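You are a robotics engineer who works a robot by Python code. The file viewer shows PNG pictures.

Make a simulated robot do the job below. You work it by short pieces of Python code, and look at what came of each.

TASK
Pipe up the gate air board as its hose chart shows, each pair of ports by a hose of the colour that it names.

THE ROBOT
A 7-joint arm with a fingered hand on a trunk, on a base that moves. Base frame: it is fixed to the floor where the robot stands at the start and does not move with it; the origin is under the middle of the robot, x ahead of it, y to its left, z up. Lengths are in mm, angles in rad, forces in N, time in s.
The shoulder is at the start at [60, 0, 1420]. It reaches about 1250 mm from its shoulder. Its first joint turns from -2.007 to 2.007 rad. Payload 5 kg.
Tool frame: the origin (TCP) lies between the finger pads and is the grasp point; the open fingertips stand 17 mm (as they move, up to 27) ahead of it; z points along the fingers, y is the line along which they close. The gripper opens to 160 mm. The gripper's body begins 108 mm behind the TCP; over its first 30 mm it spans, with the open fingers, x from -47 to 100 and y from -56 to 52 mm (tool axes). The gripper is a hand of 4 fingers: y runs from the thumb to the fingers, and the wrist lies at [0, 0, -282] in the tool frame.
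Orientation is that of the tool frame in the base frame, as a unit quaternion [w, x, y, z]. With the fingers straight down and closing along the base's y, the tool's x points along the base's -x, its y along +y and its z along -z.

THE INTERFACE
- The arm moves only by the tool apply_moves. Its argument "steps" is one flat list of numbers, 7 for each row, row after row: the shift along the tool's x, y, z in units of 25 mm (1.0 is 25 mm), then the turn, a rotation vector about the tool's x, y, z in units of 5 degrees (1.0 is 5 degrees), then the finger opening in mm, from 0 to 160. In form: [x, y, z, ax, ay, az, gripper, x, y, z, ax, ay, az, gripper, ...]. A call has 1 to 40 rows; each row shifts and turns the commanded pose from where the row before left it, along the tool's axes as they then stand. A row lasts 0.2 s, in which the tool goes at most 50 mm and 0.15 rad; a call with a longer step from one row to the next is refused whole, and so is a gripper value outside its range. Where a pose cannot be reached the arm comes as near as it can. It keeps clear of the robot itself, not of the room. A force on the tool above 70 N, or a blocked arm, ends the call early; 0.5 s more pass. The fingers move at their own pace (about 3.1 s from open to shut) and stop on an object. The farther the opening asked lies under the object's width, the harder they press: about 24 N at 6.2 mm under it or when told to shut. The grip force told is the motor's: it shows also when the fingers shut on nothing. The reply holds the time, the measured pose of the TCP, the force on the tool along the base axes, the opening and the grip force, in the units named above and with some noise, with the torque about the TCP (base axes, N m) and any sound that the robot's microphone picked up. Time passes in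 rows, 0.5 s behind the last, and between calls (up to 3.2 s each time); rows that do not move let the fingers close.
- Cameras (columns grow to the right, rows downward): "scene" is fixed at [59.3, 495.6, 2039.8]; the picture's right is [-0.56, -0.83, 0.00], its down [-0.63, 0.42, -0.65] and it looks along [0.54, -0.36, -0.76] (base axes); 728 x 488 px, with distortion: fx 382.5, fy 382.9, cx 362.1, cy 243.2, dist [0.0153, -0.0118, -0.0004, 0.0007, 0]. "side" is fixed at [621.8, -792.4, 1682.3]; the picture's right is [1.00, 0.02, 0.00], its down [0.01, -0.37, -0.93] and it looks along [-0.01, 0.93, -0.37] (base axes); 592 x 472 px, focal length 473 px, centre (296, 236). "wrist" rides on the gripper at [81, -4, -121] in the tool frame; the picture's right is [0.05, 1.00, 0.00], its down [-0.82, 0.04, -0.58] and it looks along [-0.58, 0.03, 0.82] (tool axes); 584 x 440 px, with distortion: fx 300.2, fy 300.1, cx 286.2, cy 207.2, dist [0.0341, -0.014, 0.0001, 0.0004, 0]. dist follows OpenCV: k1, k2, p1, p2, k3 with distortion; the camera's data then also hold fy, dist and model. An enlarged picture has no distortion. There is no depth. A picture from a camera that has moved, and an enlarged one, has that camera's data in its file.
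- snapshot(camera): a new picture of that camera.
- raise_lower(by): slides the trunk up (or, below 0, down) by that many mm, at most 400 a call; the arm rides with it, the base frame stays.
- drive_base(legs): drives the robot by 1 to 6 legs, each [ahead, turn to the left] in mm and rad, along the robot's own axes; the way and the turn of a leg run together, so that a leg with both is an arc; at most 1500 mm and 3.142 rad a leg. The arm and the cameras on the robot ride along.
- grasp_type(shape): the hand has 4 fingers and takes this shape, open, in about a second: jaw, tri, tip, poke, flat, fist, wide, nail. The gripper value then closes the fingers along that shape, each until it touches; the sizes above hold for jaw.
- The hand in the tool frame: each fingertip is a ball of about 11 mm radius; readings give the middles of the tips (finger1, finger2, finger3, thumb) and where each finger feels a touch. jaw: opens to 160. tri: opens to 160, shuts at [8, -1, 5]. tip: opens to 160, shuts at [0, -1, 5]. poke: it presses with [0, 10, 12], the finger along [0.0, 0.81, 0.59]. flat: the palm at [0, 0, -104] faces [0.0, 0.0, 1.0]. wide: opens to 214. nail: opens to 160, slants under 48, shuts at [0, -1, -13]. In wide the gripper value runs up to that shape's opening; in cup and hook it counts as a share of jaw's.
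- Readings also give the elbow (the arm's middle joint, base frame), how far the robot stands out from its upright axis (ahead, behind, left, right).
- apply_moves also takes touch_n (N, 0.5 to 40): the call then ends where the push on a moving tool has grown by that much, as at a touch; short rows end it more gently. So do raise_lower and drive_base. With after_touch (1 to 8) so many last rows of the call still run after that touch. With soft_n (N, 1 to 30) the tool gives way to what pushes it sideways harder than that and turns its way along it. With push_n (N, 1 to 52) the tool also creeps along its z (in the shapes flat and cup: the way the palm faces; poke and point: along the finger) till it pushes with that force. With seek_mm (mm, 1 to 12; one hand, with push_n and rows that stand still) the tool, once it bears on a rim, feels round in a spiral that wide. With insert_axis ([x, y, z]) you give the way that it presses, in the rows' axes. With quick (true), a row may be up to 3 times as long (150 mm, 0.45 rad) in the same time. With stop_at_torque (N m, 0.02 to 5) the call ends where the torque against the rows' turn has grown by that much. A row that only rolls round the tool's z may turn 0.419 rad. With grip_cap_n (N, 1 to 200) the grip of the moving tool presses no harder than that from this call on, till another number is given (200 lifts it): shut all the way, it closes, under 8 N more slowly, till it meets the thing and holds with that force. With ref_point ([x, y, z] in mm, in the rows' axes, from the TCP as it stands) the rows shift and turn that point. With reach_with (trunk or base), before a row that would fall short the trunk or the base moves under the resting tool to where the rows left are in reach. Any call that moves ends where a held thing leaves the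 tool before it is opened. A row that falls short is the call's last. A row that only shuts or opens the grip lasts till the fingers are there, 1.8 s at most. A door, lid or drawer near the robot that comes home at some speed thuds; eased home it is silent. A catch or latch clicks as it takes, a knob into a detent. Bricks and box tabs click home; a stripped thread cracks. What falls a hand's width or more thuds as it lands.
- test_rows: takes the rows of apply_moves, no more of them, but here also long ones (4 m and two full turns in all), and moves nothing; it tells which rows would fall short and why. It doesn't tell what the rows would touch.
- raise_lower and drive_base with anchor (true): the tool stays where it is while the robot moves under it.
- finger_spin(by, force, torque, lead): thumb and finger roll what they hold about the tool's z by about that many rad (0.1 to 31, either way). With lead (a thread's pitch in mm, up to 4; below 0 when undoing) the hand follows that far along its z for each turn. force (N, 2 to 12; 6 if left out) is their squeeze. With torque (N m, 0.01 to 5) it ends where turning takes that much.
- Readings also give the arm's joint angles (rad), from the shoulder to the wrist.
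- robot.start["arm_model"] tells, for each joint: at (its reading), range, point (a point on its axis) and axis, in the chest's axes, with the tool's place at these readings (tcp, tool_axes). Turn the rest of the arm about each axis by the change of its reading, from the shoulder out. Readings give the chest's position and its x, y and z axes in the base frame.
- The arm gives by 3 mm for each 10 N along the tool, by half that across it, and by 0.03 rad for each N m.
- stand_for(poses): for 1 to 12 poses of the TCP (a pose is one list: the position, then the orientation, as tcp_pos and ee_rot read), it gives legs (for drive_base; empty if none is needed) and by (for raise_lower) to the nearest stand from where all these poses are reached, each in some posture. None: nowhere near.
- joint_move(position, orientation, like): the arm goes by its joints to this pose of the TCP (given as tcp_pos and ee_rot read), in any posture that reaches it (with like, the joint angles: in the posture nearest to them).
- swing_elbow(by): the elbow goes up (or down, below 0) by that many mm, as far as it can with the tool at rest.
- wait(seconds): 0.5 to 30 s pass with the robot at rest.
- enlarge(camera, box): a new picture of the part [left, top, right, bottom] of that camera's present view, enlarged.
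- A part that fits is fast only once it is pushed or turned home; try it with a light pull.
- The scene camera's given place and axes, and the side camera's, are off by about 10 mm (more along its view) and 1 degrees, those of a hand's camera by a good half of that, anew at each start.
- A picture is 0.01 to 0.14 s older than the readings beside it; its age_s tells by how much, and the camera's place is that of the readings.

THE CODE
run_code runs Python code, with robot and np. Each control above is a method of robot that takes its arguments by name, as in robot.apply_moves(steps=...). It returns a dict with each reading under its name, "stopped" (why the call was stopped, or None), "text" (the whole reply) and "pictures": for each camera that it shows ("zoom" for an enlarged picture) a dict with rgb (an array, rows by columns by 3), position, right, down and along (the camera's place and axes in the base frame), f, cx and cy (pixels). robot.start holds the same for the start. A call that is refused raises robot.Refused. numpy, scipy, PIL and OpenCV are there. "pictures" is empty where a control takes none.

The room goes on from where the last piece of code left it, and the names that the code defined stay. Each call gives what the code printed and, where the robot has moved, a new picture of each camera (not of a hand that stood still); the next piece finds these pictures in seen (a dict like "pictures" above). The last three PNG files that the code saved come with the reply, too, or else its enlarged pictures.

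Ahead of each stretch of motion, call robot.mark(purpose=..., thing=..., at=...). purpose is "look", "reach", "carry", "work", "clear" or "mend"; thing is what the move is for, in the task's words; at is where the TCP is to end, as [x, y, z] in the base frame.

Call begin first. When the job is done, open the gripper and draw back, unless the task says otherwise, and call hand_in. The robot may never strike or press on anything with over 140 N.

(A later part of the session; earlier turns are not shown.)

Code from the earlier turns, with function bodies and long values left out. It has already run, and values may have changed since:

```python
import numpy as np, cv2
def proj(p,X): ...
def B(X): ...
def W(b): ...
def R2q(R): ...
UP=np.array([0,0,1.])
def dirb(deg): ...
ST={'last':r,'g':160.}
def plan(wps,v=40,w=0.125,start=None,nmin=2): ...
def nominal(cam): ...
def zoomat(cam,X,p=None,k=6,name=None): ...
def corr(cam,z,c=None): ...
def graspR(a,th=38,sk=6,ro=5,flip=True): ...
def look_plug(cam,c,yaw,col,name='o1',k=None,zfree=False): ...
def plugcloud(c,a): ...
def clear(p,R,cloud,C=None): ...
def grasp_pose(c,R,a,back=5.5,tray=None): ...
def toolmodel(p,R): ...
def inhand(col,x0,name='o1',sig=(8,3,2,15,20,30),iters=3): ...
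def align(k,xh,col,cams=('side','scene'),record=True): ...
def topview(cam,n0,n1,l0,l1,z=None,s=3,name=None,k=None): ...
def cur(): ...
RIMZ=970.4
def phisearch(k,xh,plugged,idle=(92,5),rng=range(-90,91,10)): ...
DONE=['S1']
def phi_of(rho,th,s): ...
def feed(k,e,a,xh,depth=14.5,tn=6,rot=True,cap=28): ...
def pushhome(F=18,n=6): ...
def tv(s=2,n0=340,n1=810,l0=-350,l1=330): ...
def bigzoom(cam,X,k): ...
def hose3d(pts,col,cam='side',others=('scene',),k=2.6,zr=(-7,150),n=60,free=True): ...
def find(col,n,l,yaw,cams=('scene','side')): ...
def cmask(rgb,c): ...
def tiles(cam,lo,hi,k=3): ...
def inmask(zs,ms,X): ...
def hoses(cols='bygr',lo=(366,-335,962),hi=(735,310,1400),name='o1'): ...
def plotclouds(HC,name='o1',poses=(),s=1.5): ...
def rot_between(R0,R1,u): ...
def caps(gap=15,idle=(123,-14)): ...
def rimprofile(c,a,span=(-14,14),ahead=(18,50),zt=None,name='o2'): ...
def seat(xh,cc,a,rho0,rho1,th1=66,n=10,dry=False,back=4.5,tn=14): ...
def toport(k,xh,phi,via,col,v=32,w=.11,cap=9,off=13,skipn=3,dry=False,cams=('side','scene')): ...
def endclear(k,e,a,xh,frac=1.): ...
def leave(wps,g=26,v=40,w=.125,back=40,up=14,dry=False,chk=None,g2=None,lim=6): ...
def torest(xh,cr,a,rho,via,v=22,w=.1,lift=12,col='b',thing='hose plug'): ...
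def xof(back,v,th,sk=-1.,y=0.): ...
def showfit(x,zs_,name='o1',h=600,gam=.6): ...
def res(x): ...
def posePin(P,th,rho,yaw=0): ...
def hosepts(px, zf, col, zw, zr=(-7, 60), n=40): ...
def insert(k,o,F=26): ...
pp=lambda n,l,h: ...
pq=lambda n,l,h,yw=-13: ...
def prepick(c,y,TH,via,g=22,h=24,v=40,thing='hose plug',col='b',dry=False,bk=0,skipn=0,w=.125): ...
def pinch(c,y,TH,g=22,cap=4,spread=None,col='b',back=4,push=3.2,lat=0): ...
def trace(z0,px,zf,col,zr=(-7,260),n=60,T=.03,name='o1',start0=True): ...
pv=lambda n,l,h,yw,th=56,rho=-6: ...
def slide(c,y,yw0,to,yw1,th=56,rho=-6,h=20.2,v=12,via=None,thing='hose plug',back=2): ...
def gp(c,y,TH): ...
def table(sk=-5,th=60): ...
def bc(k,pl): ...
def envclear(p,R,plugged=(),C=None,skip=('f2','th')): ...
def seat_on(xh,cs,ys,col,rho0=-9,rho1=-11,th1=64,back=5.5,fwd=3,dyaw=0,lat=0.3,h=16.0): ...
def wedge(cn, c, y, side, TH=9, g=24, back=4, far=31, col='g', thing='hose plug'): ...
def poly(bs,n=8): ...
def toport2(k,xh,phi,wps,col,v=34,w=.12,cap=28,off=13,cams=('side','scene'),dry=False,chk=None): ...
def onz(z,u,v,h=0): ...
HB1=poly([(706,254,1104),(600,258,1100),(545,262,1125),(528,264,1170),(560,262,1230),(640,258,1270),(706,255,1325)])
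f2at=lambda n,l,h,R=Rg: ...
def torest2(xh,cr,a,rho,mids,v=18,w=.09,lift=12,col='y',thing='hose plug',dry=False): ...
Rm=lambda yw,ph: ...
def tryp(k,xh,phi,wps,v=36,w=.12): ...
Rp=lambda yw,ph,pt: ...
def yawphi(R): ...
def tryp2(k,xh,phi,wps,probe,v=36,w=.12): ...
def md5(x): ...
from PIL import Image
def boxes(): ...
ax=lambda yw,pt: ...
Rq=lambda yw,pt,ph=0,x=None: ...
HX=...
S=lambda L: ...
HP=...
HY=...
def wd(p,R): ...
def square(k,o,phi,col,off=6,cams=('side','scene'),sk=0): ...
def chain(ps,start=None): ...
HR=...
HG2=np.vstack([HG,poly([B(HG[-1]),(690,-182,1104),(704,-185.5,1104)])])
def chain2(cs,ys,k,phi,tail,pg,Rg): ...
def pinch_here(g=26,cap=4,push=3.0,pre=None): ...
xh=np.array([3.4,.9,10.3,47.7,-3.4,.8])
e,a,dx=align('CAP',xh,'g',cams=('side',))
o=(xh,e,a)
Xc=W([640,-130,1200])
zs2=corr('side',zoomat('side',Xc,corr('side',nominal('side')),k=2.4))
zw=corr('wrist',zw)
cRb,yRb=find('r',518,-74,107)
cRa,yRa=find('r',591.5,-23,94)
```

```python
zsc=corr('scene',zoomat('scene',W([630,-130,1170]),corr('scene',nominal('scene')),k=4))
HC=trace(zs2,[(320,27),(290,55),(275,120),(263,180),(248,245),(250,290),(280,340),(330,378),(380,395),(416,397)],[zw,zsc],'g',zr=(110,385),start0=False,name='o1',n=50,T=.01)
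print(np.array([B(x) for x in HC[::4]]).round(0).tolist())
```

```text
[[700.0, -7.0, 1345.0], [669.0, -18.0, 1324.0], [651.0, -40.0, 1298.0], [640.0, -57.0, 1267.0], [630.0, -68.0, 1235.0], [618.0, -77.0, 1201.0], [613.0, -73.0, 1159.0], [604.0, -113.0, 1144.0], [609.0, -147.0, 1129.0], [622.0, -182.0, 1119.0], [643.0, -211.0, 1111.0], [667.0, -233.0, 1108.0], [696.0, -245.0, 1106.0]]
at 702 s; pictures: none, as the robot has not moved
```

```python
HALL=np.vstack([HX,HY,HB1,HG2,HP,HR,HC[3:]])
p,R=cur();b0=B(p);a=dirb(yRb);Rg=graspR(a,8,0,-1.8);pg=grasp_pose(cRb,Rg,a,back=3.5);CH=np.array(ST['last']['chest position'])
print([clear(pg,Rg,np.vstack([plugcloud(cRa,dirb(yRa)),poly([(592,-45,968),(596,-70,965),(610,-110,963)])]),caps(gap=21,idle=i_)) for i_ in ((125,-15),(116,-8),(106,-1))],clear(pg,Rg,HALL,caps(gap=21)))
wps=[(W(b0+[-100,5,30]),Rp(8,-32,18)),(W([520,-45,1260]),Rp(38,-10,36)),(W([462,-80,1090]),Rp(78,0,42)),(W([490,-76,1020]),rot_between(Rp(90,0,42),Rg,.7)),(pg+UP*22,Rg)]
leave(wps,g=21,g2=21,back=36,up=10,chk=HALL,dry=True,v=44,w=.13);print([round(wd(*x)) for x in plan(wps,44,.13)])
for th in (48,54,60): phisearch('LO',xof(5.8,0,th,sk=-3),DONE,idle=(94,4.5),rng=range(-10,101,10))
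phisearch('ROD',xof(5.8,0,54,sk=-3),DONE+['LO'],idle=(94,4.5),rng=range(-60,81,10))
```

```text
[{'f2': 30.8, 'th': 88.9, 'f1': 26.8, 'f3': 39.7, 'cam': 151.5, 'palm': 116.2}, {'f2': 30.8, 'th': 88.9, 'f1': 15.5, 'f3': 31.9, 'cam': 151.5, 'palm': 116.2}, {'f2': 30.8, 'th': 88.9, 'f1': 3.5, 'f3': 20.7, 'cam': 151.5, 'palm': 116.2}] {'f2': 69.4, 'th': 106.4, 'f1': 59.7, 'f3': 56.7, 'cam': 92.8, 'palm': 29.9}
rows 23 min clear 17 (24.0, 'f2/tray') [68.1, 100.6, 120.4, 115.0, 116.2, 122.3, 109.4, 88.5, 76.7, 69.3, 77.2, 86.6, 85.0, 79.2, 61.0, 41.5, 28.4, 24.0, 24.0]
hose [41.6, 39.1, 45.4, 45.2, 58.3, 72.3, 77.5, 79.9, 85.4, 73.1, 56.7, 40.2, 22.6, 4.7, 26.9, 42.4, 46.6, 47.7, 46.8, 27.9, 21.3, 21.3]
[480, 454, 431, 414, 397, 389, 390, 399, 409, 416, 427, 443, 462, 484, 500, 516, 535, 558, 580, 589]
LO -10:5(th/LI) 0:11(th/LI) 10:17(th/LI) 20:21(th/LI) 30:22(th/lift) 40:22(th/lift) 50:22(th/lift) 60:12(f3/TO) 70:-1(f1/drop) 80:-11(f1/drop) 90:-11(f1/drop) 100:-11(f1/drop)
LO -10:5(th/LI) 0:10(th/LI) 10:16(th/LI) 20:21(th/LI) 30:24(th/lift) 40:24(th/lift) 50:23(f3/TO) 60:8(f3/TO) 70:-0(f1/drop) 80:-9(f1/drop) 90:-9(f1/drop) 100:-9(f1/drop)
LO -10:4(th/LI) 0:10(th/LI) 10:16(th/LI) 20:21(th/LI) 30:25(th/LI) 40:25(f3/drop) 50:19(f3/TO) 60:4(f3/TO) 70:0(f1/drop) 80:-7(f1/drop) 90:-7(f1/drop) 100:-7(f1/drop)
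ROD -60:28(th/rod) -50:29(th/rod) -40:30(th/rod) -30:25(f1/tube) -20:20(f1/tube) -10:21(f1/tube) 0:25(f1/tube) 10:26(f1/tube) 20:25(th/rod) 30:24(th/rod) 40:15(f1/lift) 50:2(f1/lift) 60:-8(f1/lift) 70:-9(f1/lift) 80:-9(f1/lift)
at 702 s; pictures: scene, wrist, side
```

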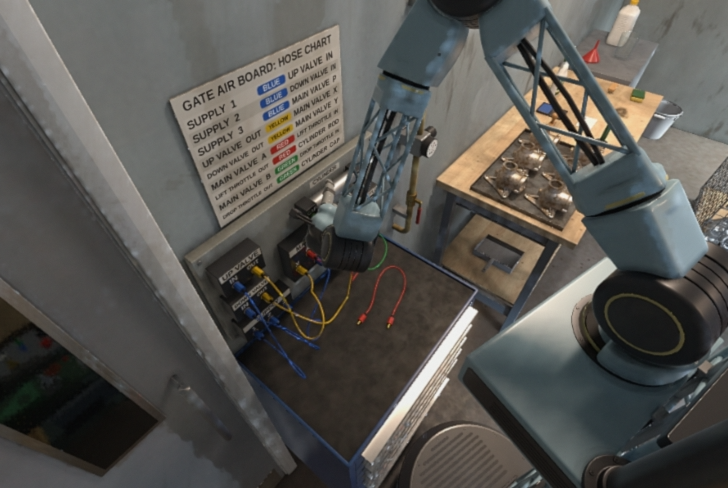

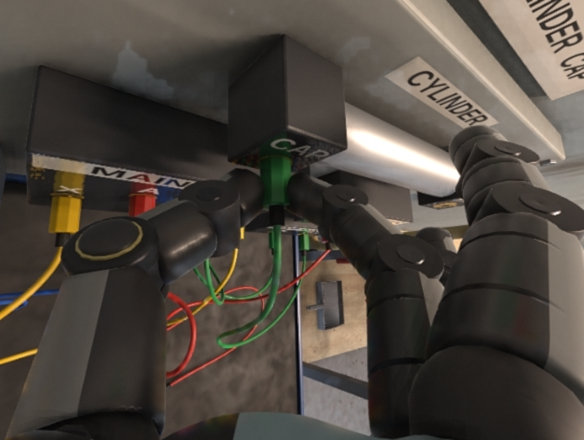

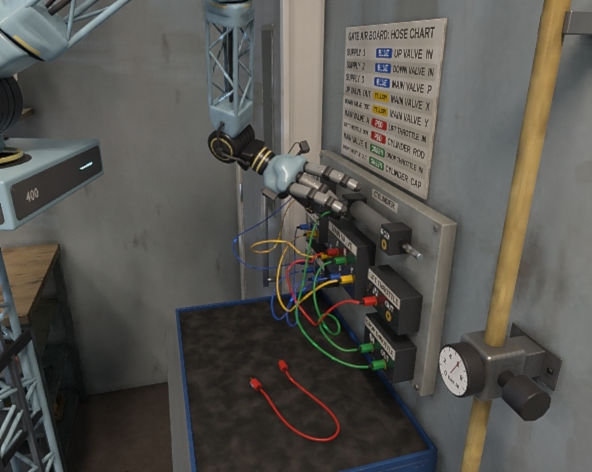

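```python
wps=[(W(b0+[-100,5,30]),Rp(6,-32,18)),(W([515,-45,1255]),Rp(26,-10,36)),(W([450,-78,1085]),Rp(66,0,42)),(W([482,-76,1020]),rot_between(Rp(86,0,42),Rg,.6)),(pg+UP*22,Rg)]
ps=plan(wps,44,.13);h=min(min(clear(a_,b_,HALL,caps(gap=21)).values()) for a_,b_ in ps[3:]);print(h,min(round(wd(*x)) for x in ps))
if h>18:
    r=leave(wps,g=21,g2=21,back=36,up=10,chk=HALL,v=44,w=.13)
    if r: cRb,yRb=look_plug('wrist',cRb,yRb,'r')
```

```text
21.3 390
rows 24 min clear 18 (24.0, 'f2/tray') [66.6, 99.1, 125.4, 126.0, 134.6, 124.3, 96.9, 82.0, 84.7, 100.9, 100.9, 103.1, 87.1, 73.4, 61.0, 48.5, 34.9, 26.7, 24.0, 24.0]
hose [41.6, 39.1, 45.4, 44.8, 56.6, 73.3, 78.5, 86.7, 93.6, 85.2, 71.1, 47.0, 23.7, 30.7, 44.9, 56.3, 60.7, 57.8, 56.2, 44.6, 26.9, 21.3, 21.3]
stopped: None | B [516.5 -75.7 999.1]
{'time': 707.4, 'tcp_pos': [515.6, 81.4, 999.1], 'ft_force': [0.7, 1.1, -0.2], 'wrist_torque': [-0.04, -0.01, 0.0], 'width': 21.1, 'grasp_force': 0.1, 'fingertips': [[29.9, 123.6, -14.1], [-0.6, 21.1, 6.2], [-29.4, 123.4, -13.8], [-0.3, -22.6, 4.0]], 'joint angles': [-0.019, 1.21, 0.098, 2.014, 0.384, 0.021, -0.956], 'elbow': [541.6, 12.9, 1737.0]}
["joints allow a turn about the tool's z of: [6.283, -5.236]", 'stops so far: 1, the hardest at 77 N']
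err [-0.2 -0.8 -1.8]
wrist plug [516.8 -72.5 107.9] moved [ 1.6 -1.5] fit 21
at 707 s; pictures: scene, wrist, side, o1.png
```

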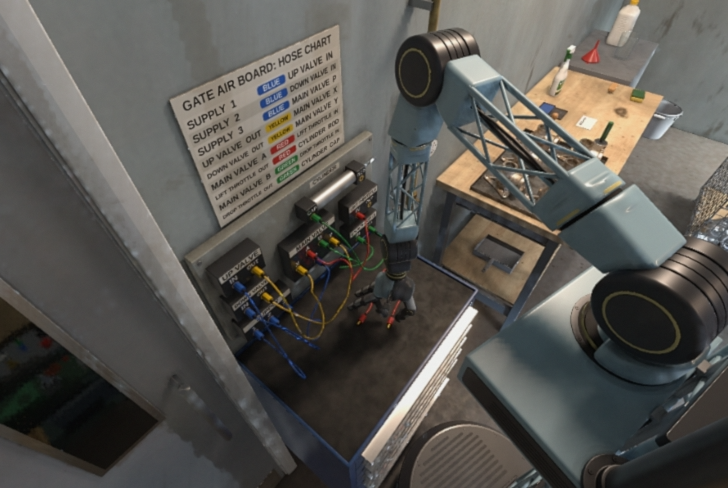

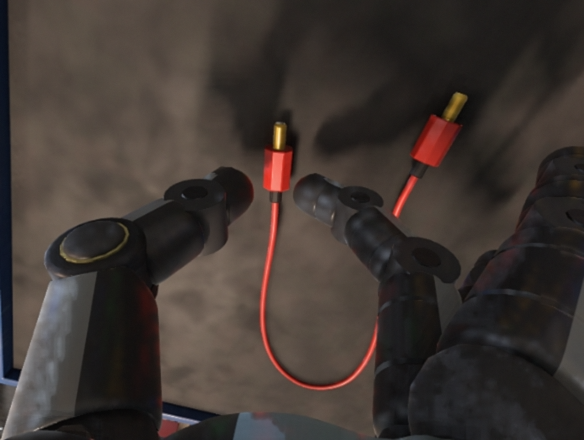

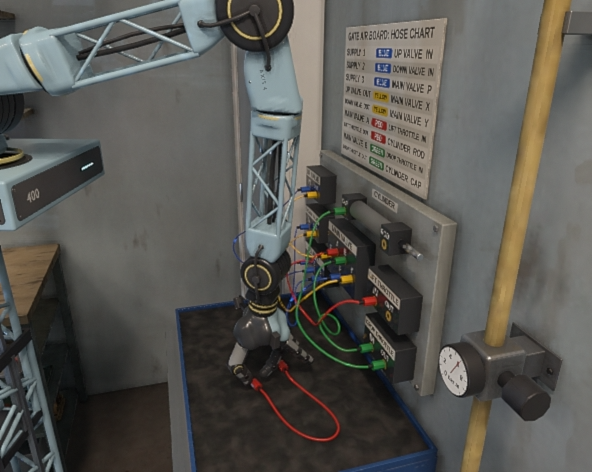

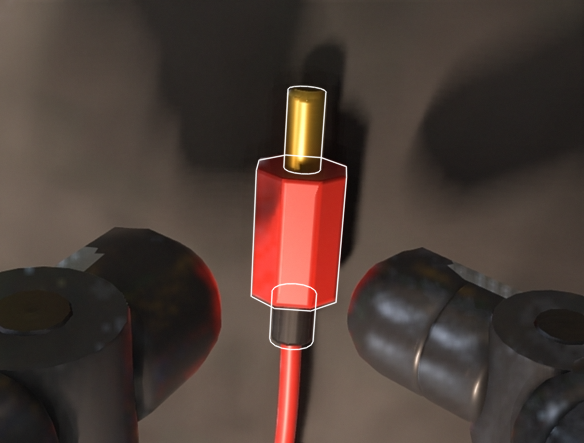

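```python
robot.mark(purpose='reach',thing='red hose plug for LIFT THROTTLE OUT',at=[float(x) for x in pg])
xh=pinch(cRb,yRb,8,g=21,col='r',back=3.5,push=3,cap=4.2)
p,R=cur();CH=np.array(ST['last']['chest position'])
for l_ in (-60,-10):
    print(chain2(W([357.3,l_,RIMZ+8.2-16]),103,'LO',30,[([450,-130,1090],72,4,10),([600,-225,1195],25,22,8)],p,R))
```

```text
down [517.5 -72.9 983.8] [0.6, 0.2, -0.2] []
stopped: None | B [519.  -74.7 980. ]
{'time': 711.7, 'tcp_pos': [517.7, 83.1, 980.0], 'ft_force': [0.6, 0.1, 3.3], 'wrist_torque': [0.01, 0.0, 0.01], 'width': 12.7, 'grasp_force': 4.1, 'fingertips': [[30.0, 106.1, -1.0], [0.1, 16.7, 5.7], [-30.2, 105.9, -0.8], [0.3, -16.5, 3.5]], 'joint angles': [-0.016, 1.255, 0.101, 1.979, 0.386, 0.009, -0.944], 'elbow': [544.6, 15.0, 1718.7]}
['mean force: [0.18, 0.18, 1.55]', 'touch: [-, [-2.2, 9.5, 10.1], -, [-2.8, -11.1, 11.3]]', "joints allow a turn about the tool's z of: [6.283, -5.236]", 'stops so far: 1, the hardest at 77 N']
x0 [ 2.8  0.  11.2  8.   0.   0. ]
in hand [ 1.5  0.5 11.5  7.3  0.6  0.4] fit 49 tip [510.2 -48.9 968.1] pitch 0.6 yaw 107.2
(31, 'every row is in reach fingertips at the last pose, as now bent (base frame): [[799.0, -114.0, 1175.0], [767.0, -30.0, 1203.0], [759.0, -95.0, 1135.0], [759.0, -4.0, 1223.0]]', 435)
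(31, 'every row is in reach fingertips at the last pose, as now bent (base frame): [[799.0, -114.0, 1175.0], [767.0, -30.0, 1203.0], [759.0, -95.0, 1135.0], [759.0, -4.0, 1223.0]]', 427)
at 712 s; pictures: scene, wrist, side, o1.png
```

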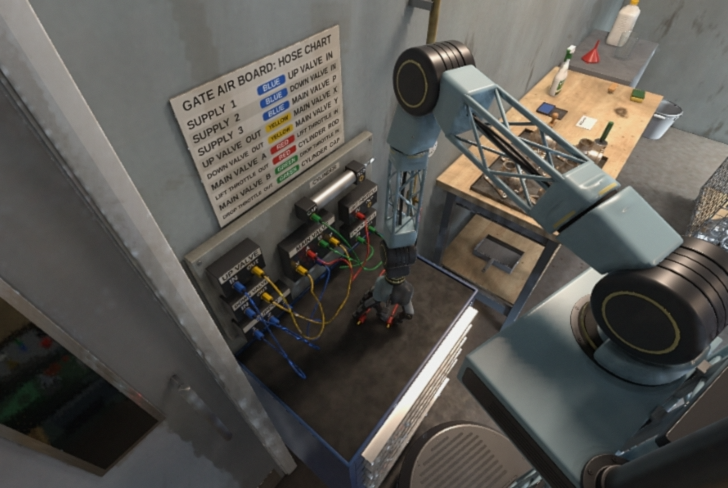

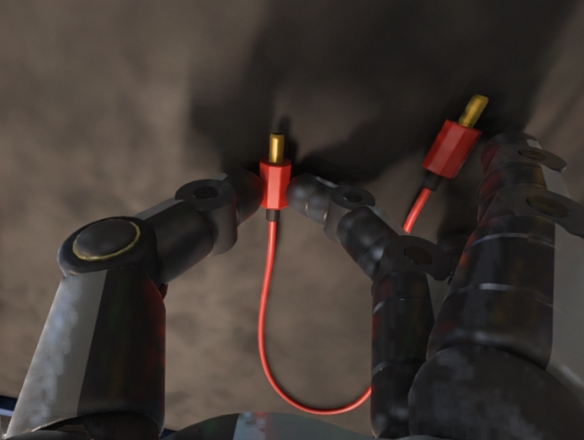

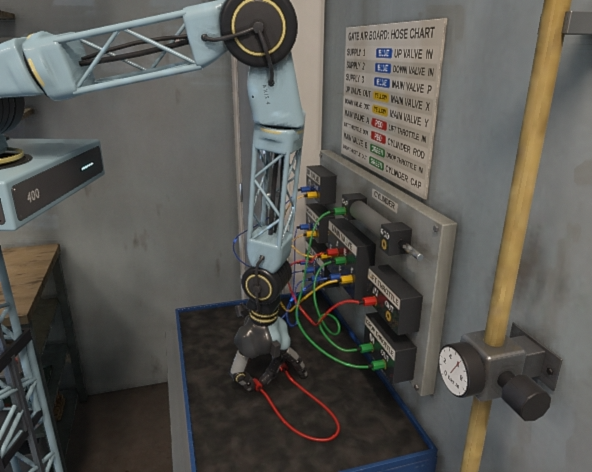

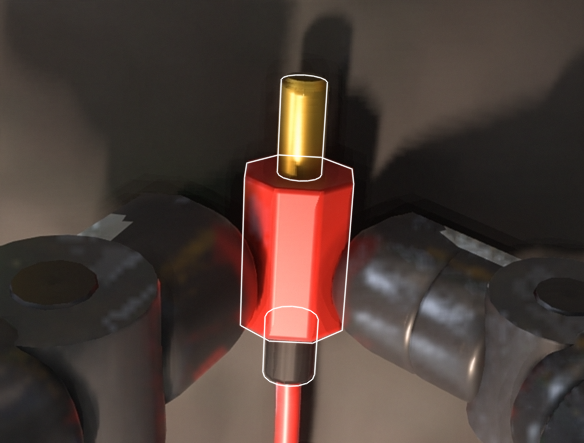

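```python
cc=W([357.4,-30,RIMZ+8.2]);ar=dirb(104)
xh1=torest2(xh,cc,ar,-9,[([505,-69,1000],.3,0),([390,-38,1001],.9,0)],col='r',thing='red hose plug',v=18)
if xh1 is not None:
    c_,a_,_,_=toolmodel(*cur())(xh1);print(B(c_).round(1));rimprofile(W([357.4,B(c_)[1],0]),dirb(90),span=(-14,14),ahead=(22,54))
```

```text
16 min 2 (19.2, 'f1/tray')
stopped: None | B [355.7 -32.5 996.5]
{'time': 715.3, 'tcp_pos': [349.3, 74.8, 996.5], 'ft_force': [-0.4, -0.1, -0.6], 'wrist_torque': [0.0, -0.02, 0.0], 'width': 12.6, 'grasp_force': 4.0, 'fingertips': [[30.0, 106.1, -1.0], [0.1, 16.7, 5.7], [-29.9, 105.0, -1.3], [0.3, -16.5, 3.5]], 'joint angles': [0.346, 1.407, 0.286, 2.396, 0.117, -0.661, -0.96], 'elbow': [535.6, -159.0, 1648.9]}
['touch: [-, [-0.3, 8.0, 7.2], -, [-1.2, -6.3, 9.9]]', "joints allow a turn about the tool's z of: [2.443, -3.84]", 'stops so far: 1, the hardest at 77 N']
in hand [ 1.   0.5 12.5  9.5  0.1  3. ] fit 115 tip [351.8  -4.1 983.3] pitch -1.7 yaw 104.3
[358.2 -29.  984.1]
at 715 s; pictures: scene, wrist, side, o1.png, o2.png
```

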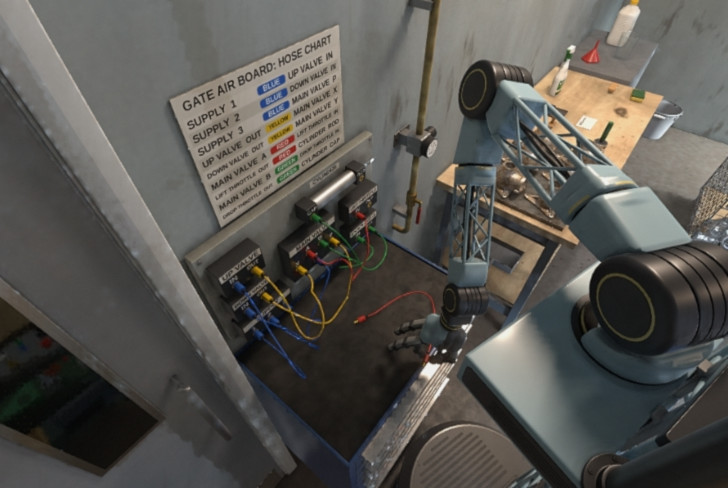

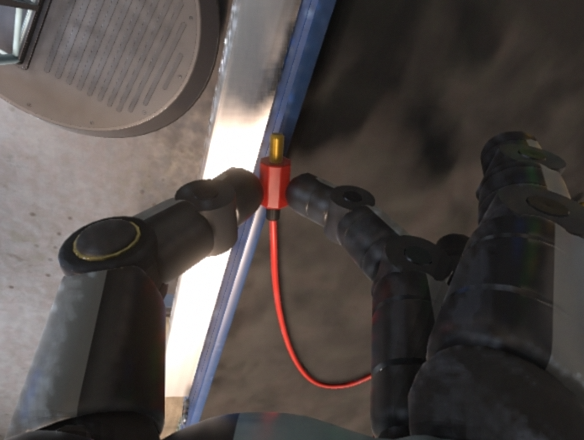

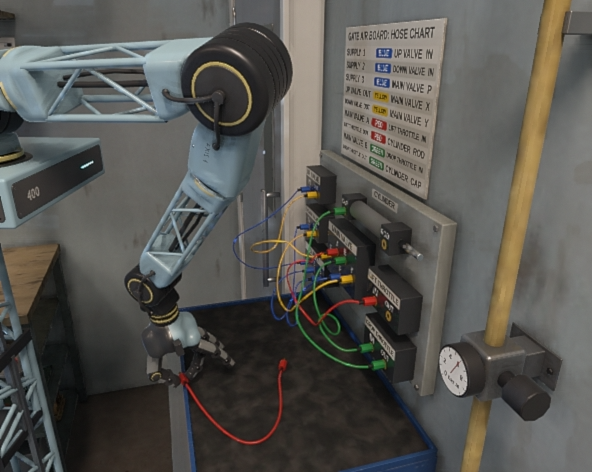

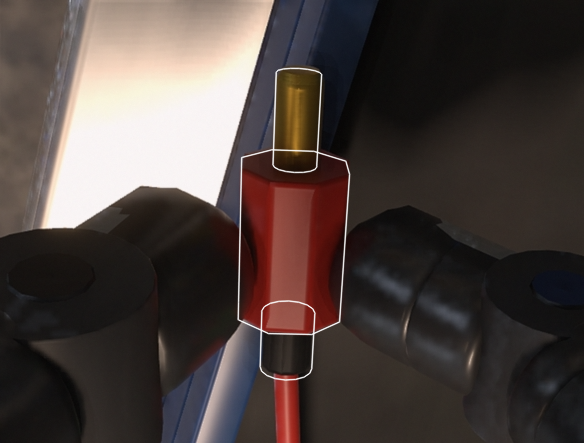

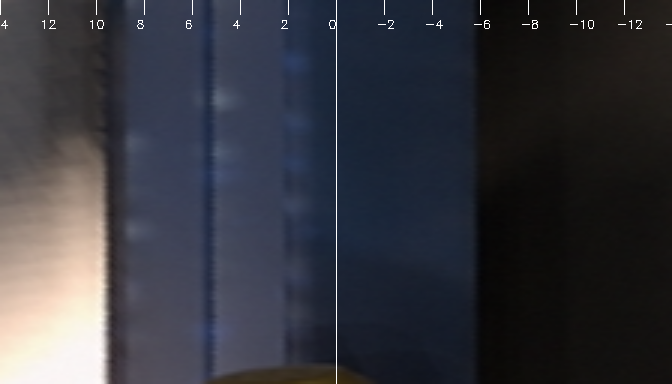

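```python
xe=seat(xh1,W([359.0,-30,RIMZ+8.2]),dirb(104),-9,-12,th1=61,n=10,back=6.0)
if xe is not None: xh=inhand('r',xe,sig=(4,2,3,10,8,30))
```

```text
low {'f2': 10.6, 'th': 1.7, 'f1': 64.5, 'f3': 12.9, 'cam': 107.1, 'palm': 23.4} env (np.float64(19.1), 'palm', 'rimF') (np.float64(44.6), 'f1', 'tray')
stopped: None | B [357.8 -38.5 979.1]
{'time': 719.4, 'tcp_pos': [353.1, 69.7, 979.1], 'ft_force': [-0.4, 0.5, 0.5], 'wrist_torque': [0.01, -0.04, -0.02], 'width': 12.0, 'grasp_force': 1.7, 'fingertips': [[30.3, 114.9, -6.3], [0.1, 16.7, 5.7], [-30.4, 117.1, -9.1], [0.3, -16.5, 3.5]], 'joint angles': [0.988, 1.71, 0.492, 1.852, -0.209, 0.651, -1.155], 'elbow': [346.2, -398.2, 1498.2]}
['touch: [-, [1.3, 9.0, 5.4], -, [-1.7, -6.4, 5.4]]', "joints allow a turn about the tool's z of: [5.236, -1.571]", 'stops so far: 1, the hardest at 77 N']
in hand [ 2.   1.5 10.6 59.9 -4.2  3.3] fit 27 tip [352.6  -5.1 975.5] pitch 0.1 yaw 105.6
at 719 s; pictures: scene, wrist, side, o1.png
```

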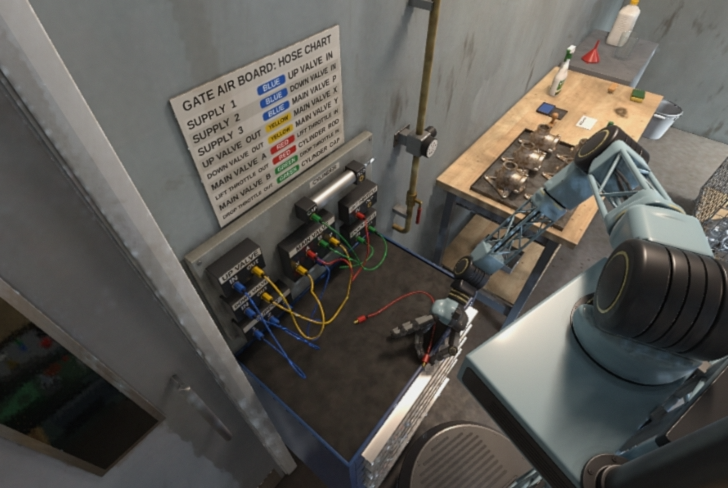

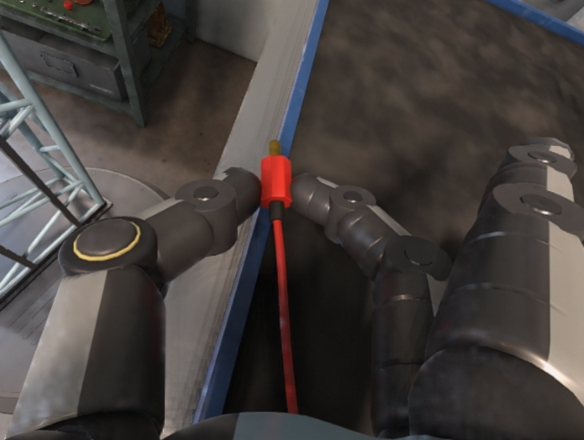

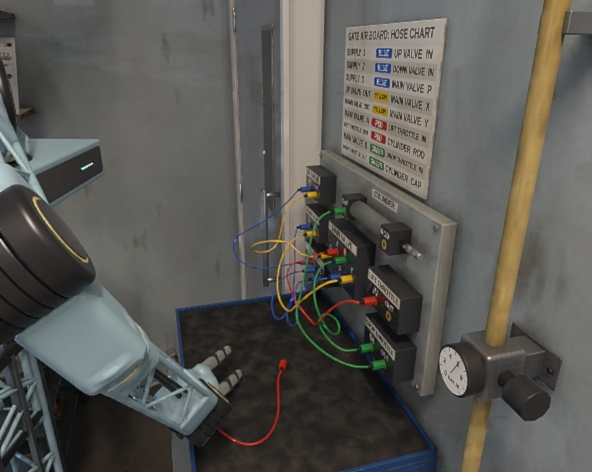

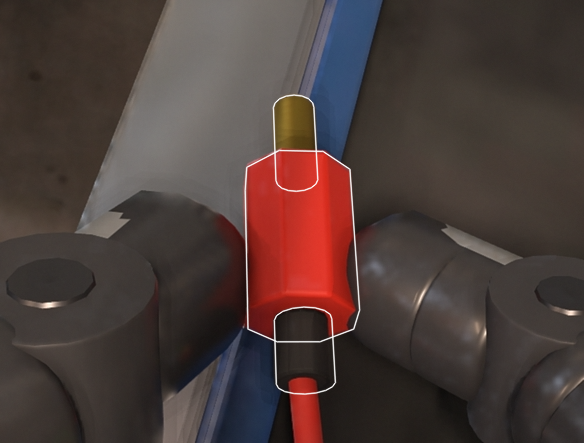

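```python
HALL=np.vstack([HX,HY,HB1,HG2,HP,HR,HC]);p,R=cur();CH=np.array(ST['last']['chest position'])
wps=[(p+W([1,-2,26]),R),(W([440,-135,1090]),Rp(72,4,10)),(W([590,-240,1198]),Rp(22,22,8))]
print(tryp('LO',xh,28,wps));toport2('LO',xh,28,wps,'r',dry=True,chk=HALL,v=38)
```

```text
(22, 'every row is in reach fingertips at the last pose, as now bent (base frame): [[796.0, -124.0, 1175.0], [770.0,')
21 min 20 (28.7, 'th/LI') [6.9, 26.0, 41.2, 49.6, 55.8, 61.5, 68.3, 78.0, 90.1, 87.9, 80.0, 74.7, 78.2, 86.9, 72.4, 57.6, 47.0, 40.0, 35.7, 30.6, 28.7]
hose [171.9, 164.5, 153.8, 139.5, 116.7, 96.0, 79.2, 66.1, 53.6, 46.7, 50.4, 60.3, 72.8, 83.0, 85.2, 86.6, 77.3, 62.8, 45.4, 35.6, 33.4]
every row is in reach
fingertips at the last pose, as now bent (base frame): [[768.0, -133.0, 1175.0], [741.0, -38.0, 1205.0], [728.0, -115.0, 1134.0], [734.0, -12.0, 1226.0]]
at 719 s; pictures: scene, wrist, side
```

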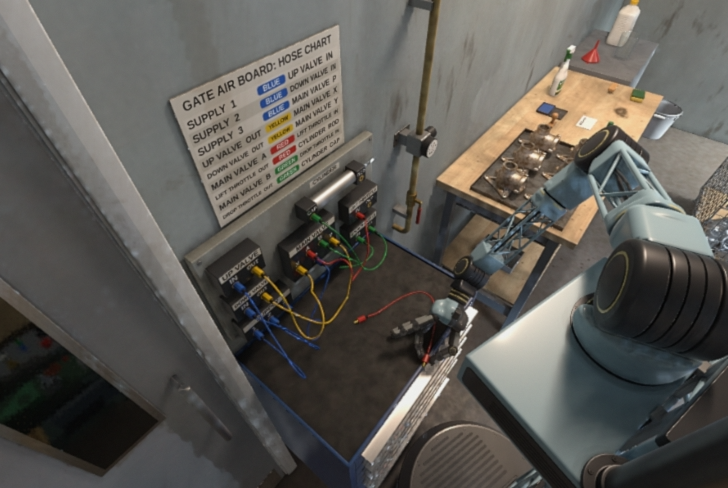

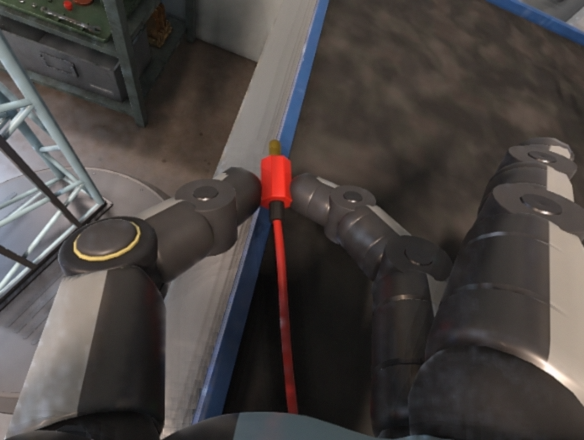

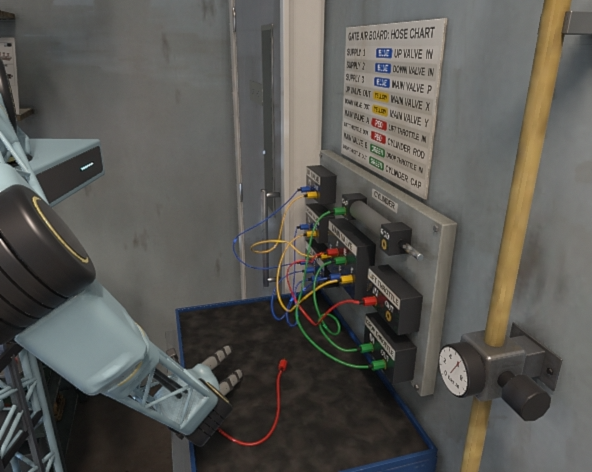

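```python
o=toport2('LO',xh,28,wps,'r',v=38)
```

```text
21 min 20 (28.7, 'th/LI') [6.9, 26.0, 41.2, 49.6, 55.8, 61.5, 68.3, 78.0, 90.1, 87.9, 80.0, 74.7, 78.2, 86.9, 72.4, 57.6, 47.0, 40.0, 35.7, 30.6, 28.7]
stopped: None | B [ 692.9 -245.8 1215.3]
{'time': 724.1, 'tcp_pos': [734.7, -28.5, 1215.3], 'ft_force': [-0.1, -0.2, -0.3], 'wrist_torque': [0.01, 0.0, -0.03], 'width': 11.4, 'grasp_force': 23.4, 'fingertips': [[30.1, 99.2, 2.5], [-0.1, 14.7, 4.9], [-30.3, 98.0, 2.4], [-0.5, -16.1, 3.3]], 'joint angles': [1.391, 1.862, 1.154, 2.079, 0.482, -0.335, -0.169], 'elbow': [182.7, -460.5, 1453.6]}
['touch: [-, [-0.3, 9.0, 5.1], -, [-0.6, -7.1, 3.6]]', "joints allow a turn about the tool's z of: [0.175, -6.283]", 'stops so far: 1, the hardest at 77 N']
err [ 1.5 -0.  -2.9] [0.21 0.4  0.37]
in hand [ 1.7  0.8 10.  54.  -3.1 11.7] fit 25 tip [ 724.4 -246.  1212.9] pitch 3.8 yaw -4.0
wrist ring off [-0.4  1.5] q 0.72; side ring off [0. 0.] q 0.63; scene ring off [-0.  0.] q 0.51; side depth -1.6 score 0.75 lever 0.32; scene depth -1.6 score 0.54 lever 0.83; 
port - tip [14.   1.6 -0.5] depth shift -1.6
at 725 s; pictures: scene, wrist, side, o1.png, o2.png
```

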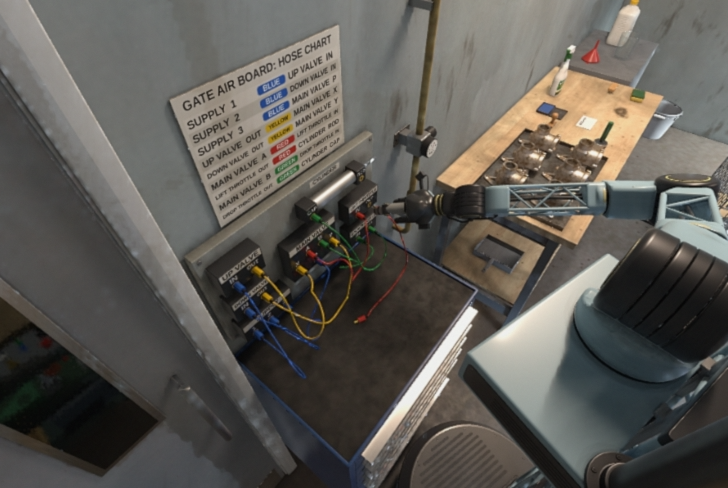

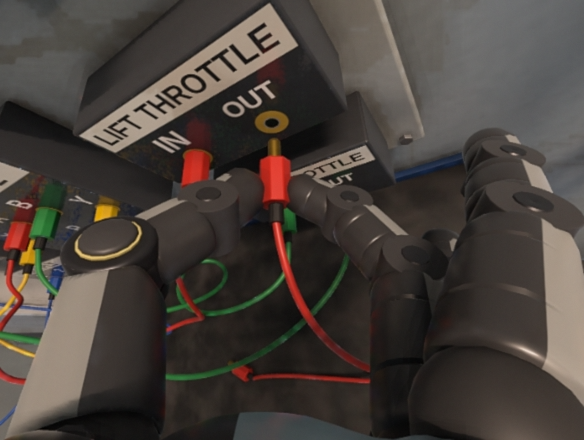

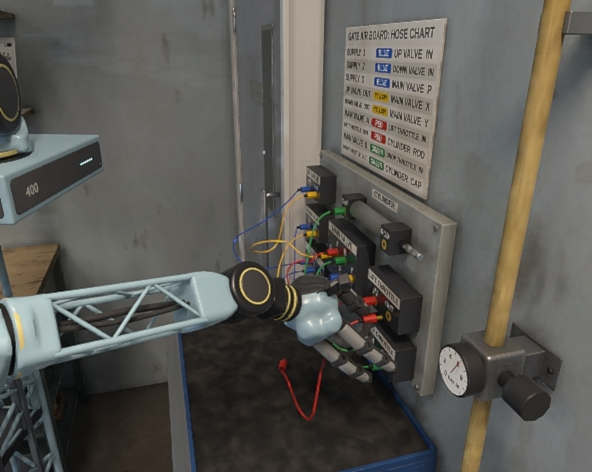

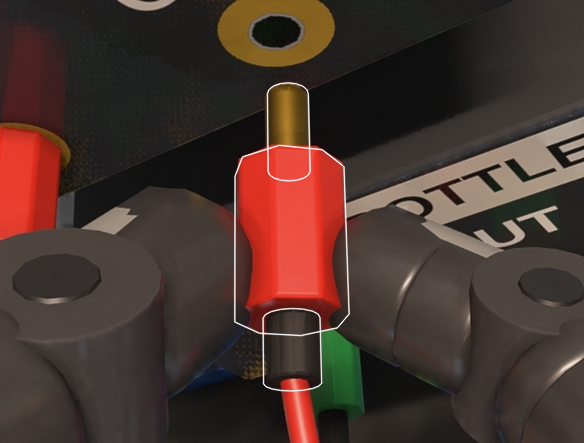

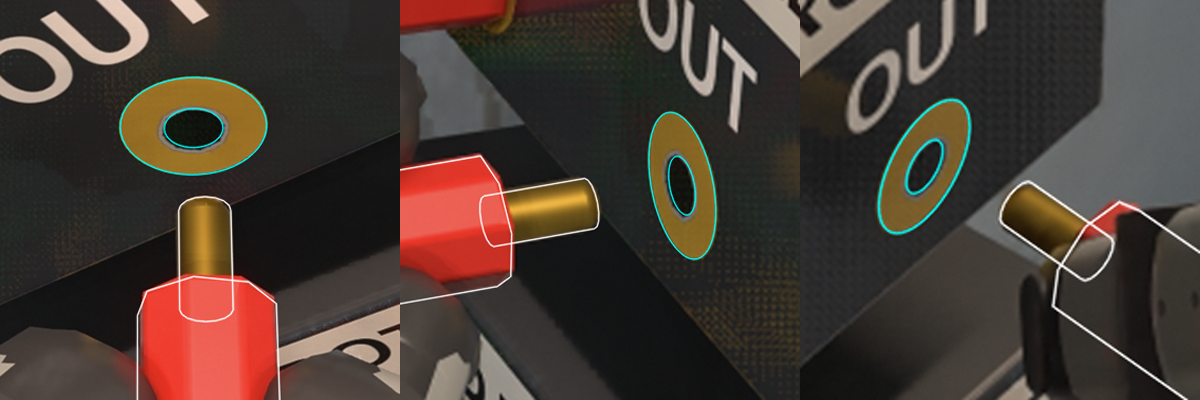

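```python
r=insert('LO',o,F=22)
```

```text
{'f2': (6.0, 'lift'), 'th': (3.6, 'lift'), 'f1': (45.0, 'drop'), 'f3': (33.0, 'drop'), 'cam': (86.3, 'tube'), 'palm': (85.8, 'lift')}
stopped: stopped in row 11: the force on the tool changed by as much as was asked; the commanded pose now lies on the row's line, as far along as the tool got | B [ 714.6 -245.3 1218.9]
{'time': 727.8, 'tcp_pos': [755.2, -21.6, 1218.9], 'ft_force': [-1.5, -0.1, -1.0], 'wrist_torque': [-0.01, 0.0, -0.01], 'width': 11.4, 'grasp_force': 24.2, 'fingertips': [[30.1, 99.2, 2.5], [-0.1, 14.7, 4.9], [-30.3, 98.0, 2.4], [-0.5, -16.1, 3.3]], 'joint angles': [1.274, 1.712, 1.124, 2.012, 0.604, -0.251, -0.143], 'elbow': [241.8, -460.7, 1525.6]}
['touch: [-, [0.3, 9.6, 5.1], -, [0.0, -7.1, 4.4]]', "joints allow a turn about the tool's z of: [0.873, -6.283]", 'stops so far: 1, the hardest at 77 N', "stopped in row 11: the force on the tool changed by as much as was asked; the commanded pose now lies on the row's line, as far along as the tool got"]
stem in by 9.5
stopped: None | B [ 718.8 -245.6 1216.9]
{'time': 729.1, 'tcp_pos': [759.3, -20.6, 1216.9], 'ft_force': [-13.8, -4.2, -4.0], 'wrist_torque': [-0.04, 0.12, -0.03], 'width': 12.1, 'grasp_force': 24.4, 'fingertips': [[30.1, 99.2, 2.5], [-0.1, 14.7, 4.9], [-30.3, 98.0, 2.4], [-0.4, -14.5, 2.6]], 'joint angles': [1.257, 1.707, 1.126, 1.998, 0.611, -0.25, -0.136], 'elbow': [248.5, -455.9, 1527.3]}
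['mean force: [-11.04, -3.48, -2.91]', 'touch: [-, [-0.5, 9.0, 4.8], -, [0.5, -6.1, 4.1]]', "joints allow a turn about the tool's z of: [0.873, -6.283]", 'heard: snap', 'stops so far: 1, the hardest at 77 N']
['S1', 'S2', 'DI', 'UI', 'P', 'S3', 'Y', 'DO', 'B', 'TI', 'X', 'UO', 'A', 'LI', 'TO', 'CAP', 'LO']
at 729 s; pictures: scene, wrist, side, o2.png
```

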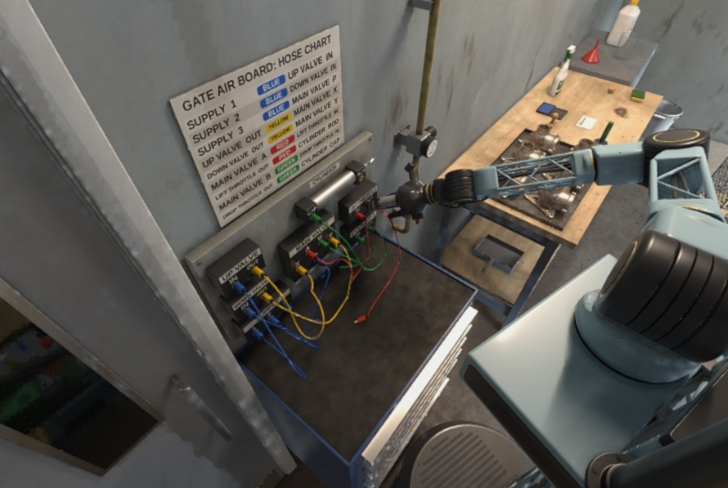

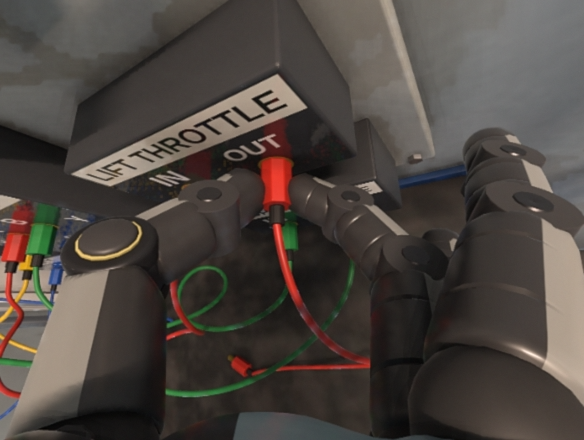

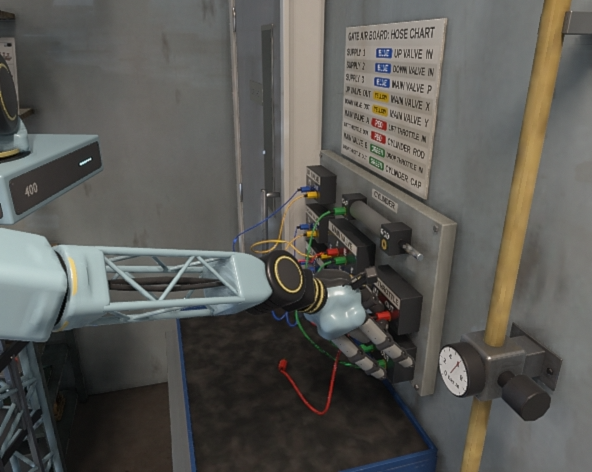

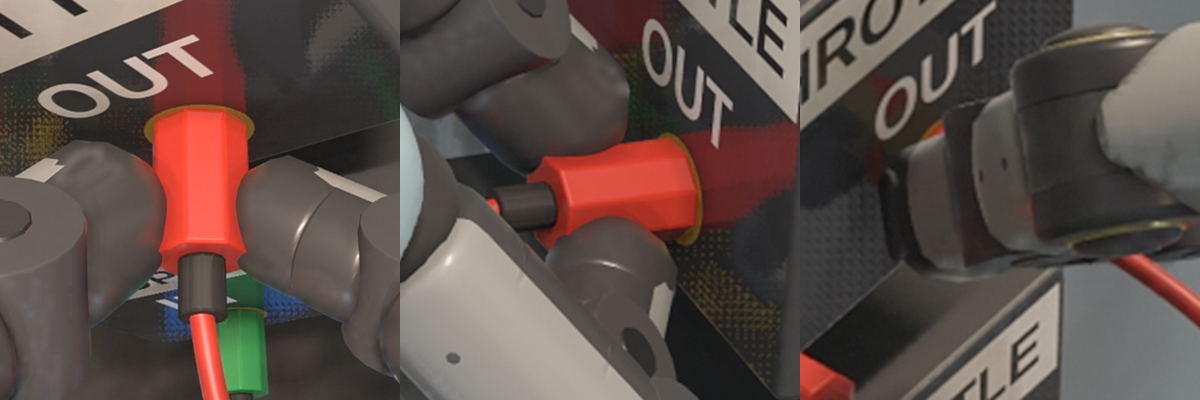

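```python
cRa,yRa=find('r',590,-23,66)
Xc=W([610,-130,1080])
zs1=corr('scene',zoomat('scene',Xc,corr('scene',nominal('scene')),k=3.6));zs2=corr('side',zoomat('side',Xc,corr('side',nominal('side')),k=3))
for z,nm in ((zs1,'o1'),(zs2,'o2')):
    im=cv2.resize(z['rgb'],None,fx=1.5,fy=1.5,interpolation=cv2.INTER_CUBIC)
    for H,cl in ((HR,(255,255,255)),(HY,(255,0,255)),(HC,(0,255,255))):
        for u in proj(z,H[::2])*1.5: cv2.circle(im,(int(u[0]),int(u[1])),1,cl,-1)
    Image.fromarray(im).save(nm+'.png')
for TH in (8,15,22,30):
    Rg=graspR(dirb(yRa),TH,0,-1.8);pg=grasp_pose(cRa,Rg,dirb(yRa),back=3.5);print(TH,{n:min((v,k) for k,v in clear(pg,Rg,H,caps(gap=21)).items()) for n,H in (('y2',HY),('r',HR),('g',HG2),('gc',HC),('X',HX))})
```

```text
scene plug [591.3 -19.5  65.7] moved [1.3 3.5] fit 17
side plug [590.4 -20.8  64.8] moved [0.4 2.2] fit 59
8 {'y2': (-7.0, 'palm'), 'r': (-9.1, 'palm'), 'g': (27.1, 'palm'), 'gc': (-4.3, 'palm'), 'X': (83.8, 'cam')}
15 {'y2': (6.7, 'cam'), 'r': (2.5, 'f1'), 'g': (32.8, 'palm'), 'gc': (-4.8, 'palm'), 'X': (91.2, 'cam')}
22 {'y2': (8.0, 'cam'), 'r': (7.3, 'f1'), 'g': (32.5, 'palm'), 'gc': (-0.3, 'palm'), 'X': (103.9, 'cam')}
30 {'y2': (12.2, 'cam'), 'r': (12.6, 'cam'), 'g': (35.2, 'palm'), 'gc': (6.5, 'palm'), 'X': (122.7, 'cam')}
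at 729 s; pictures: o1.png, o2.png
```

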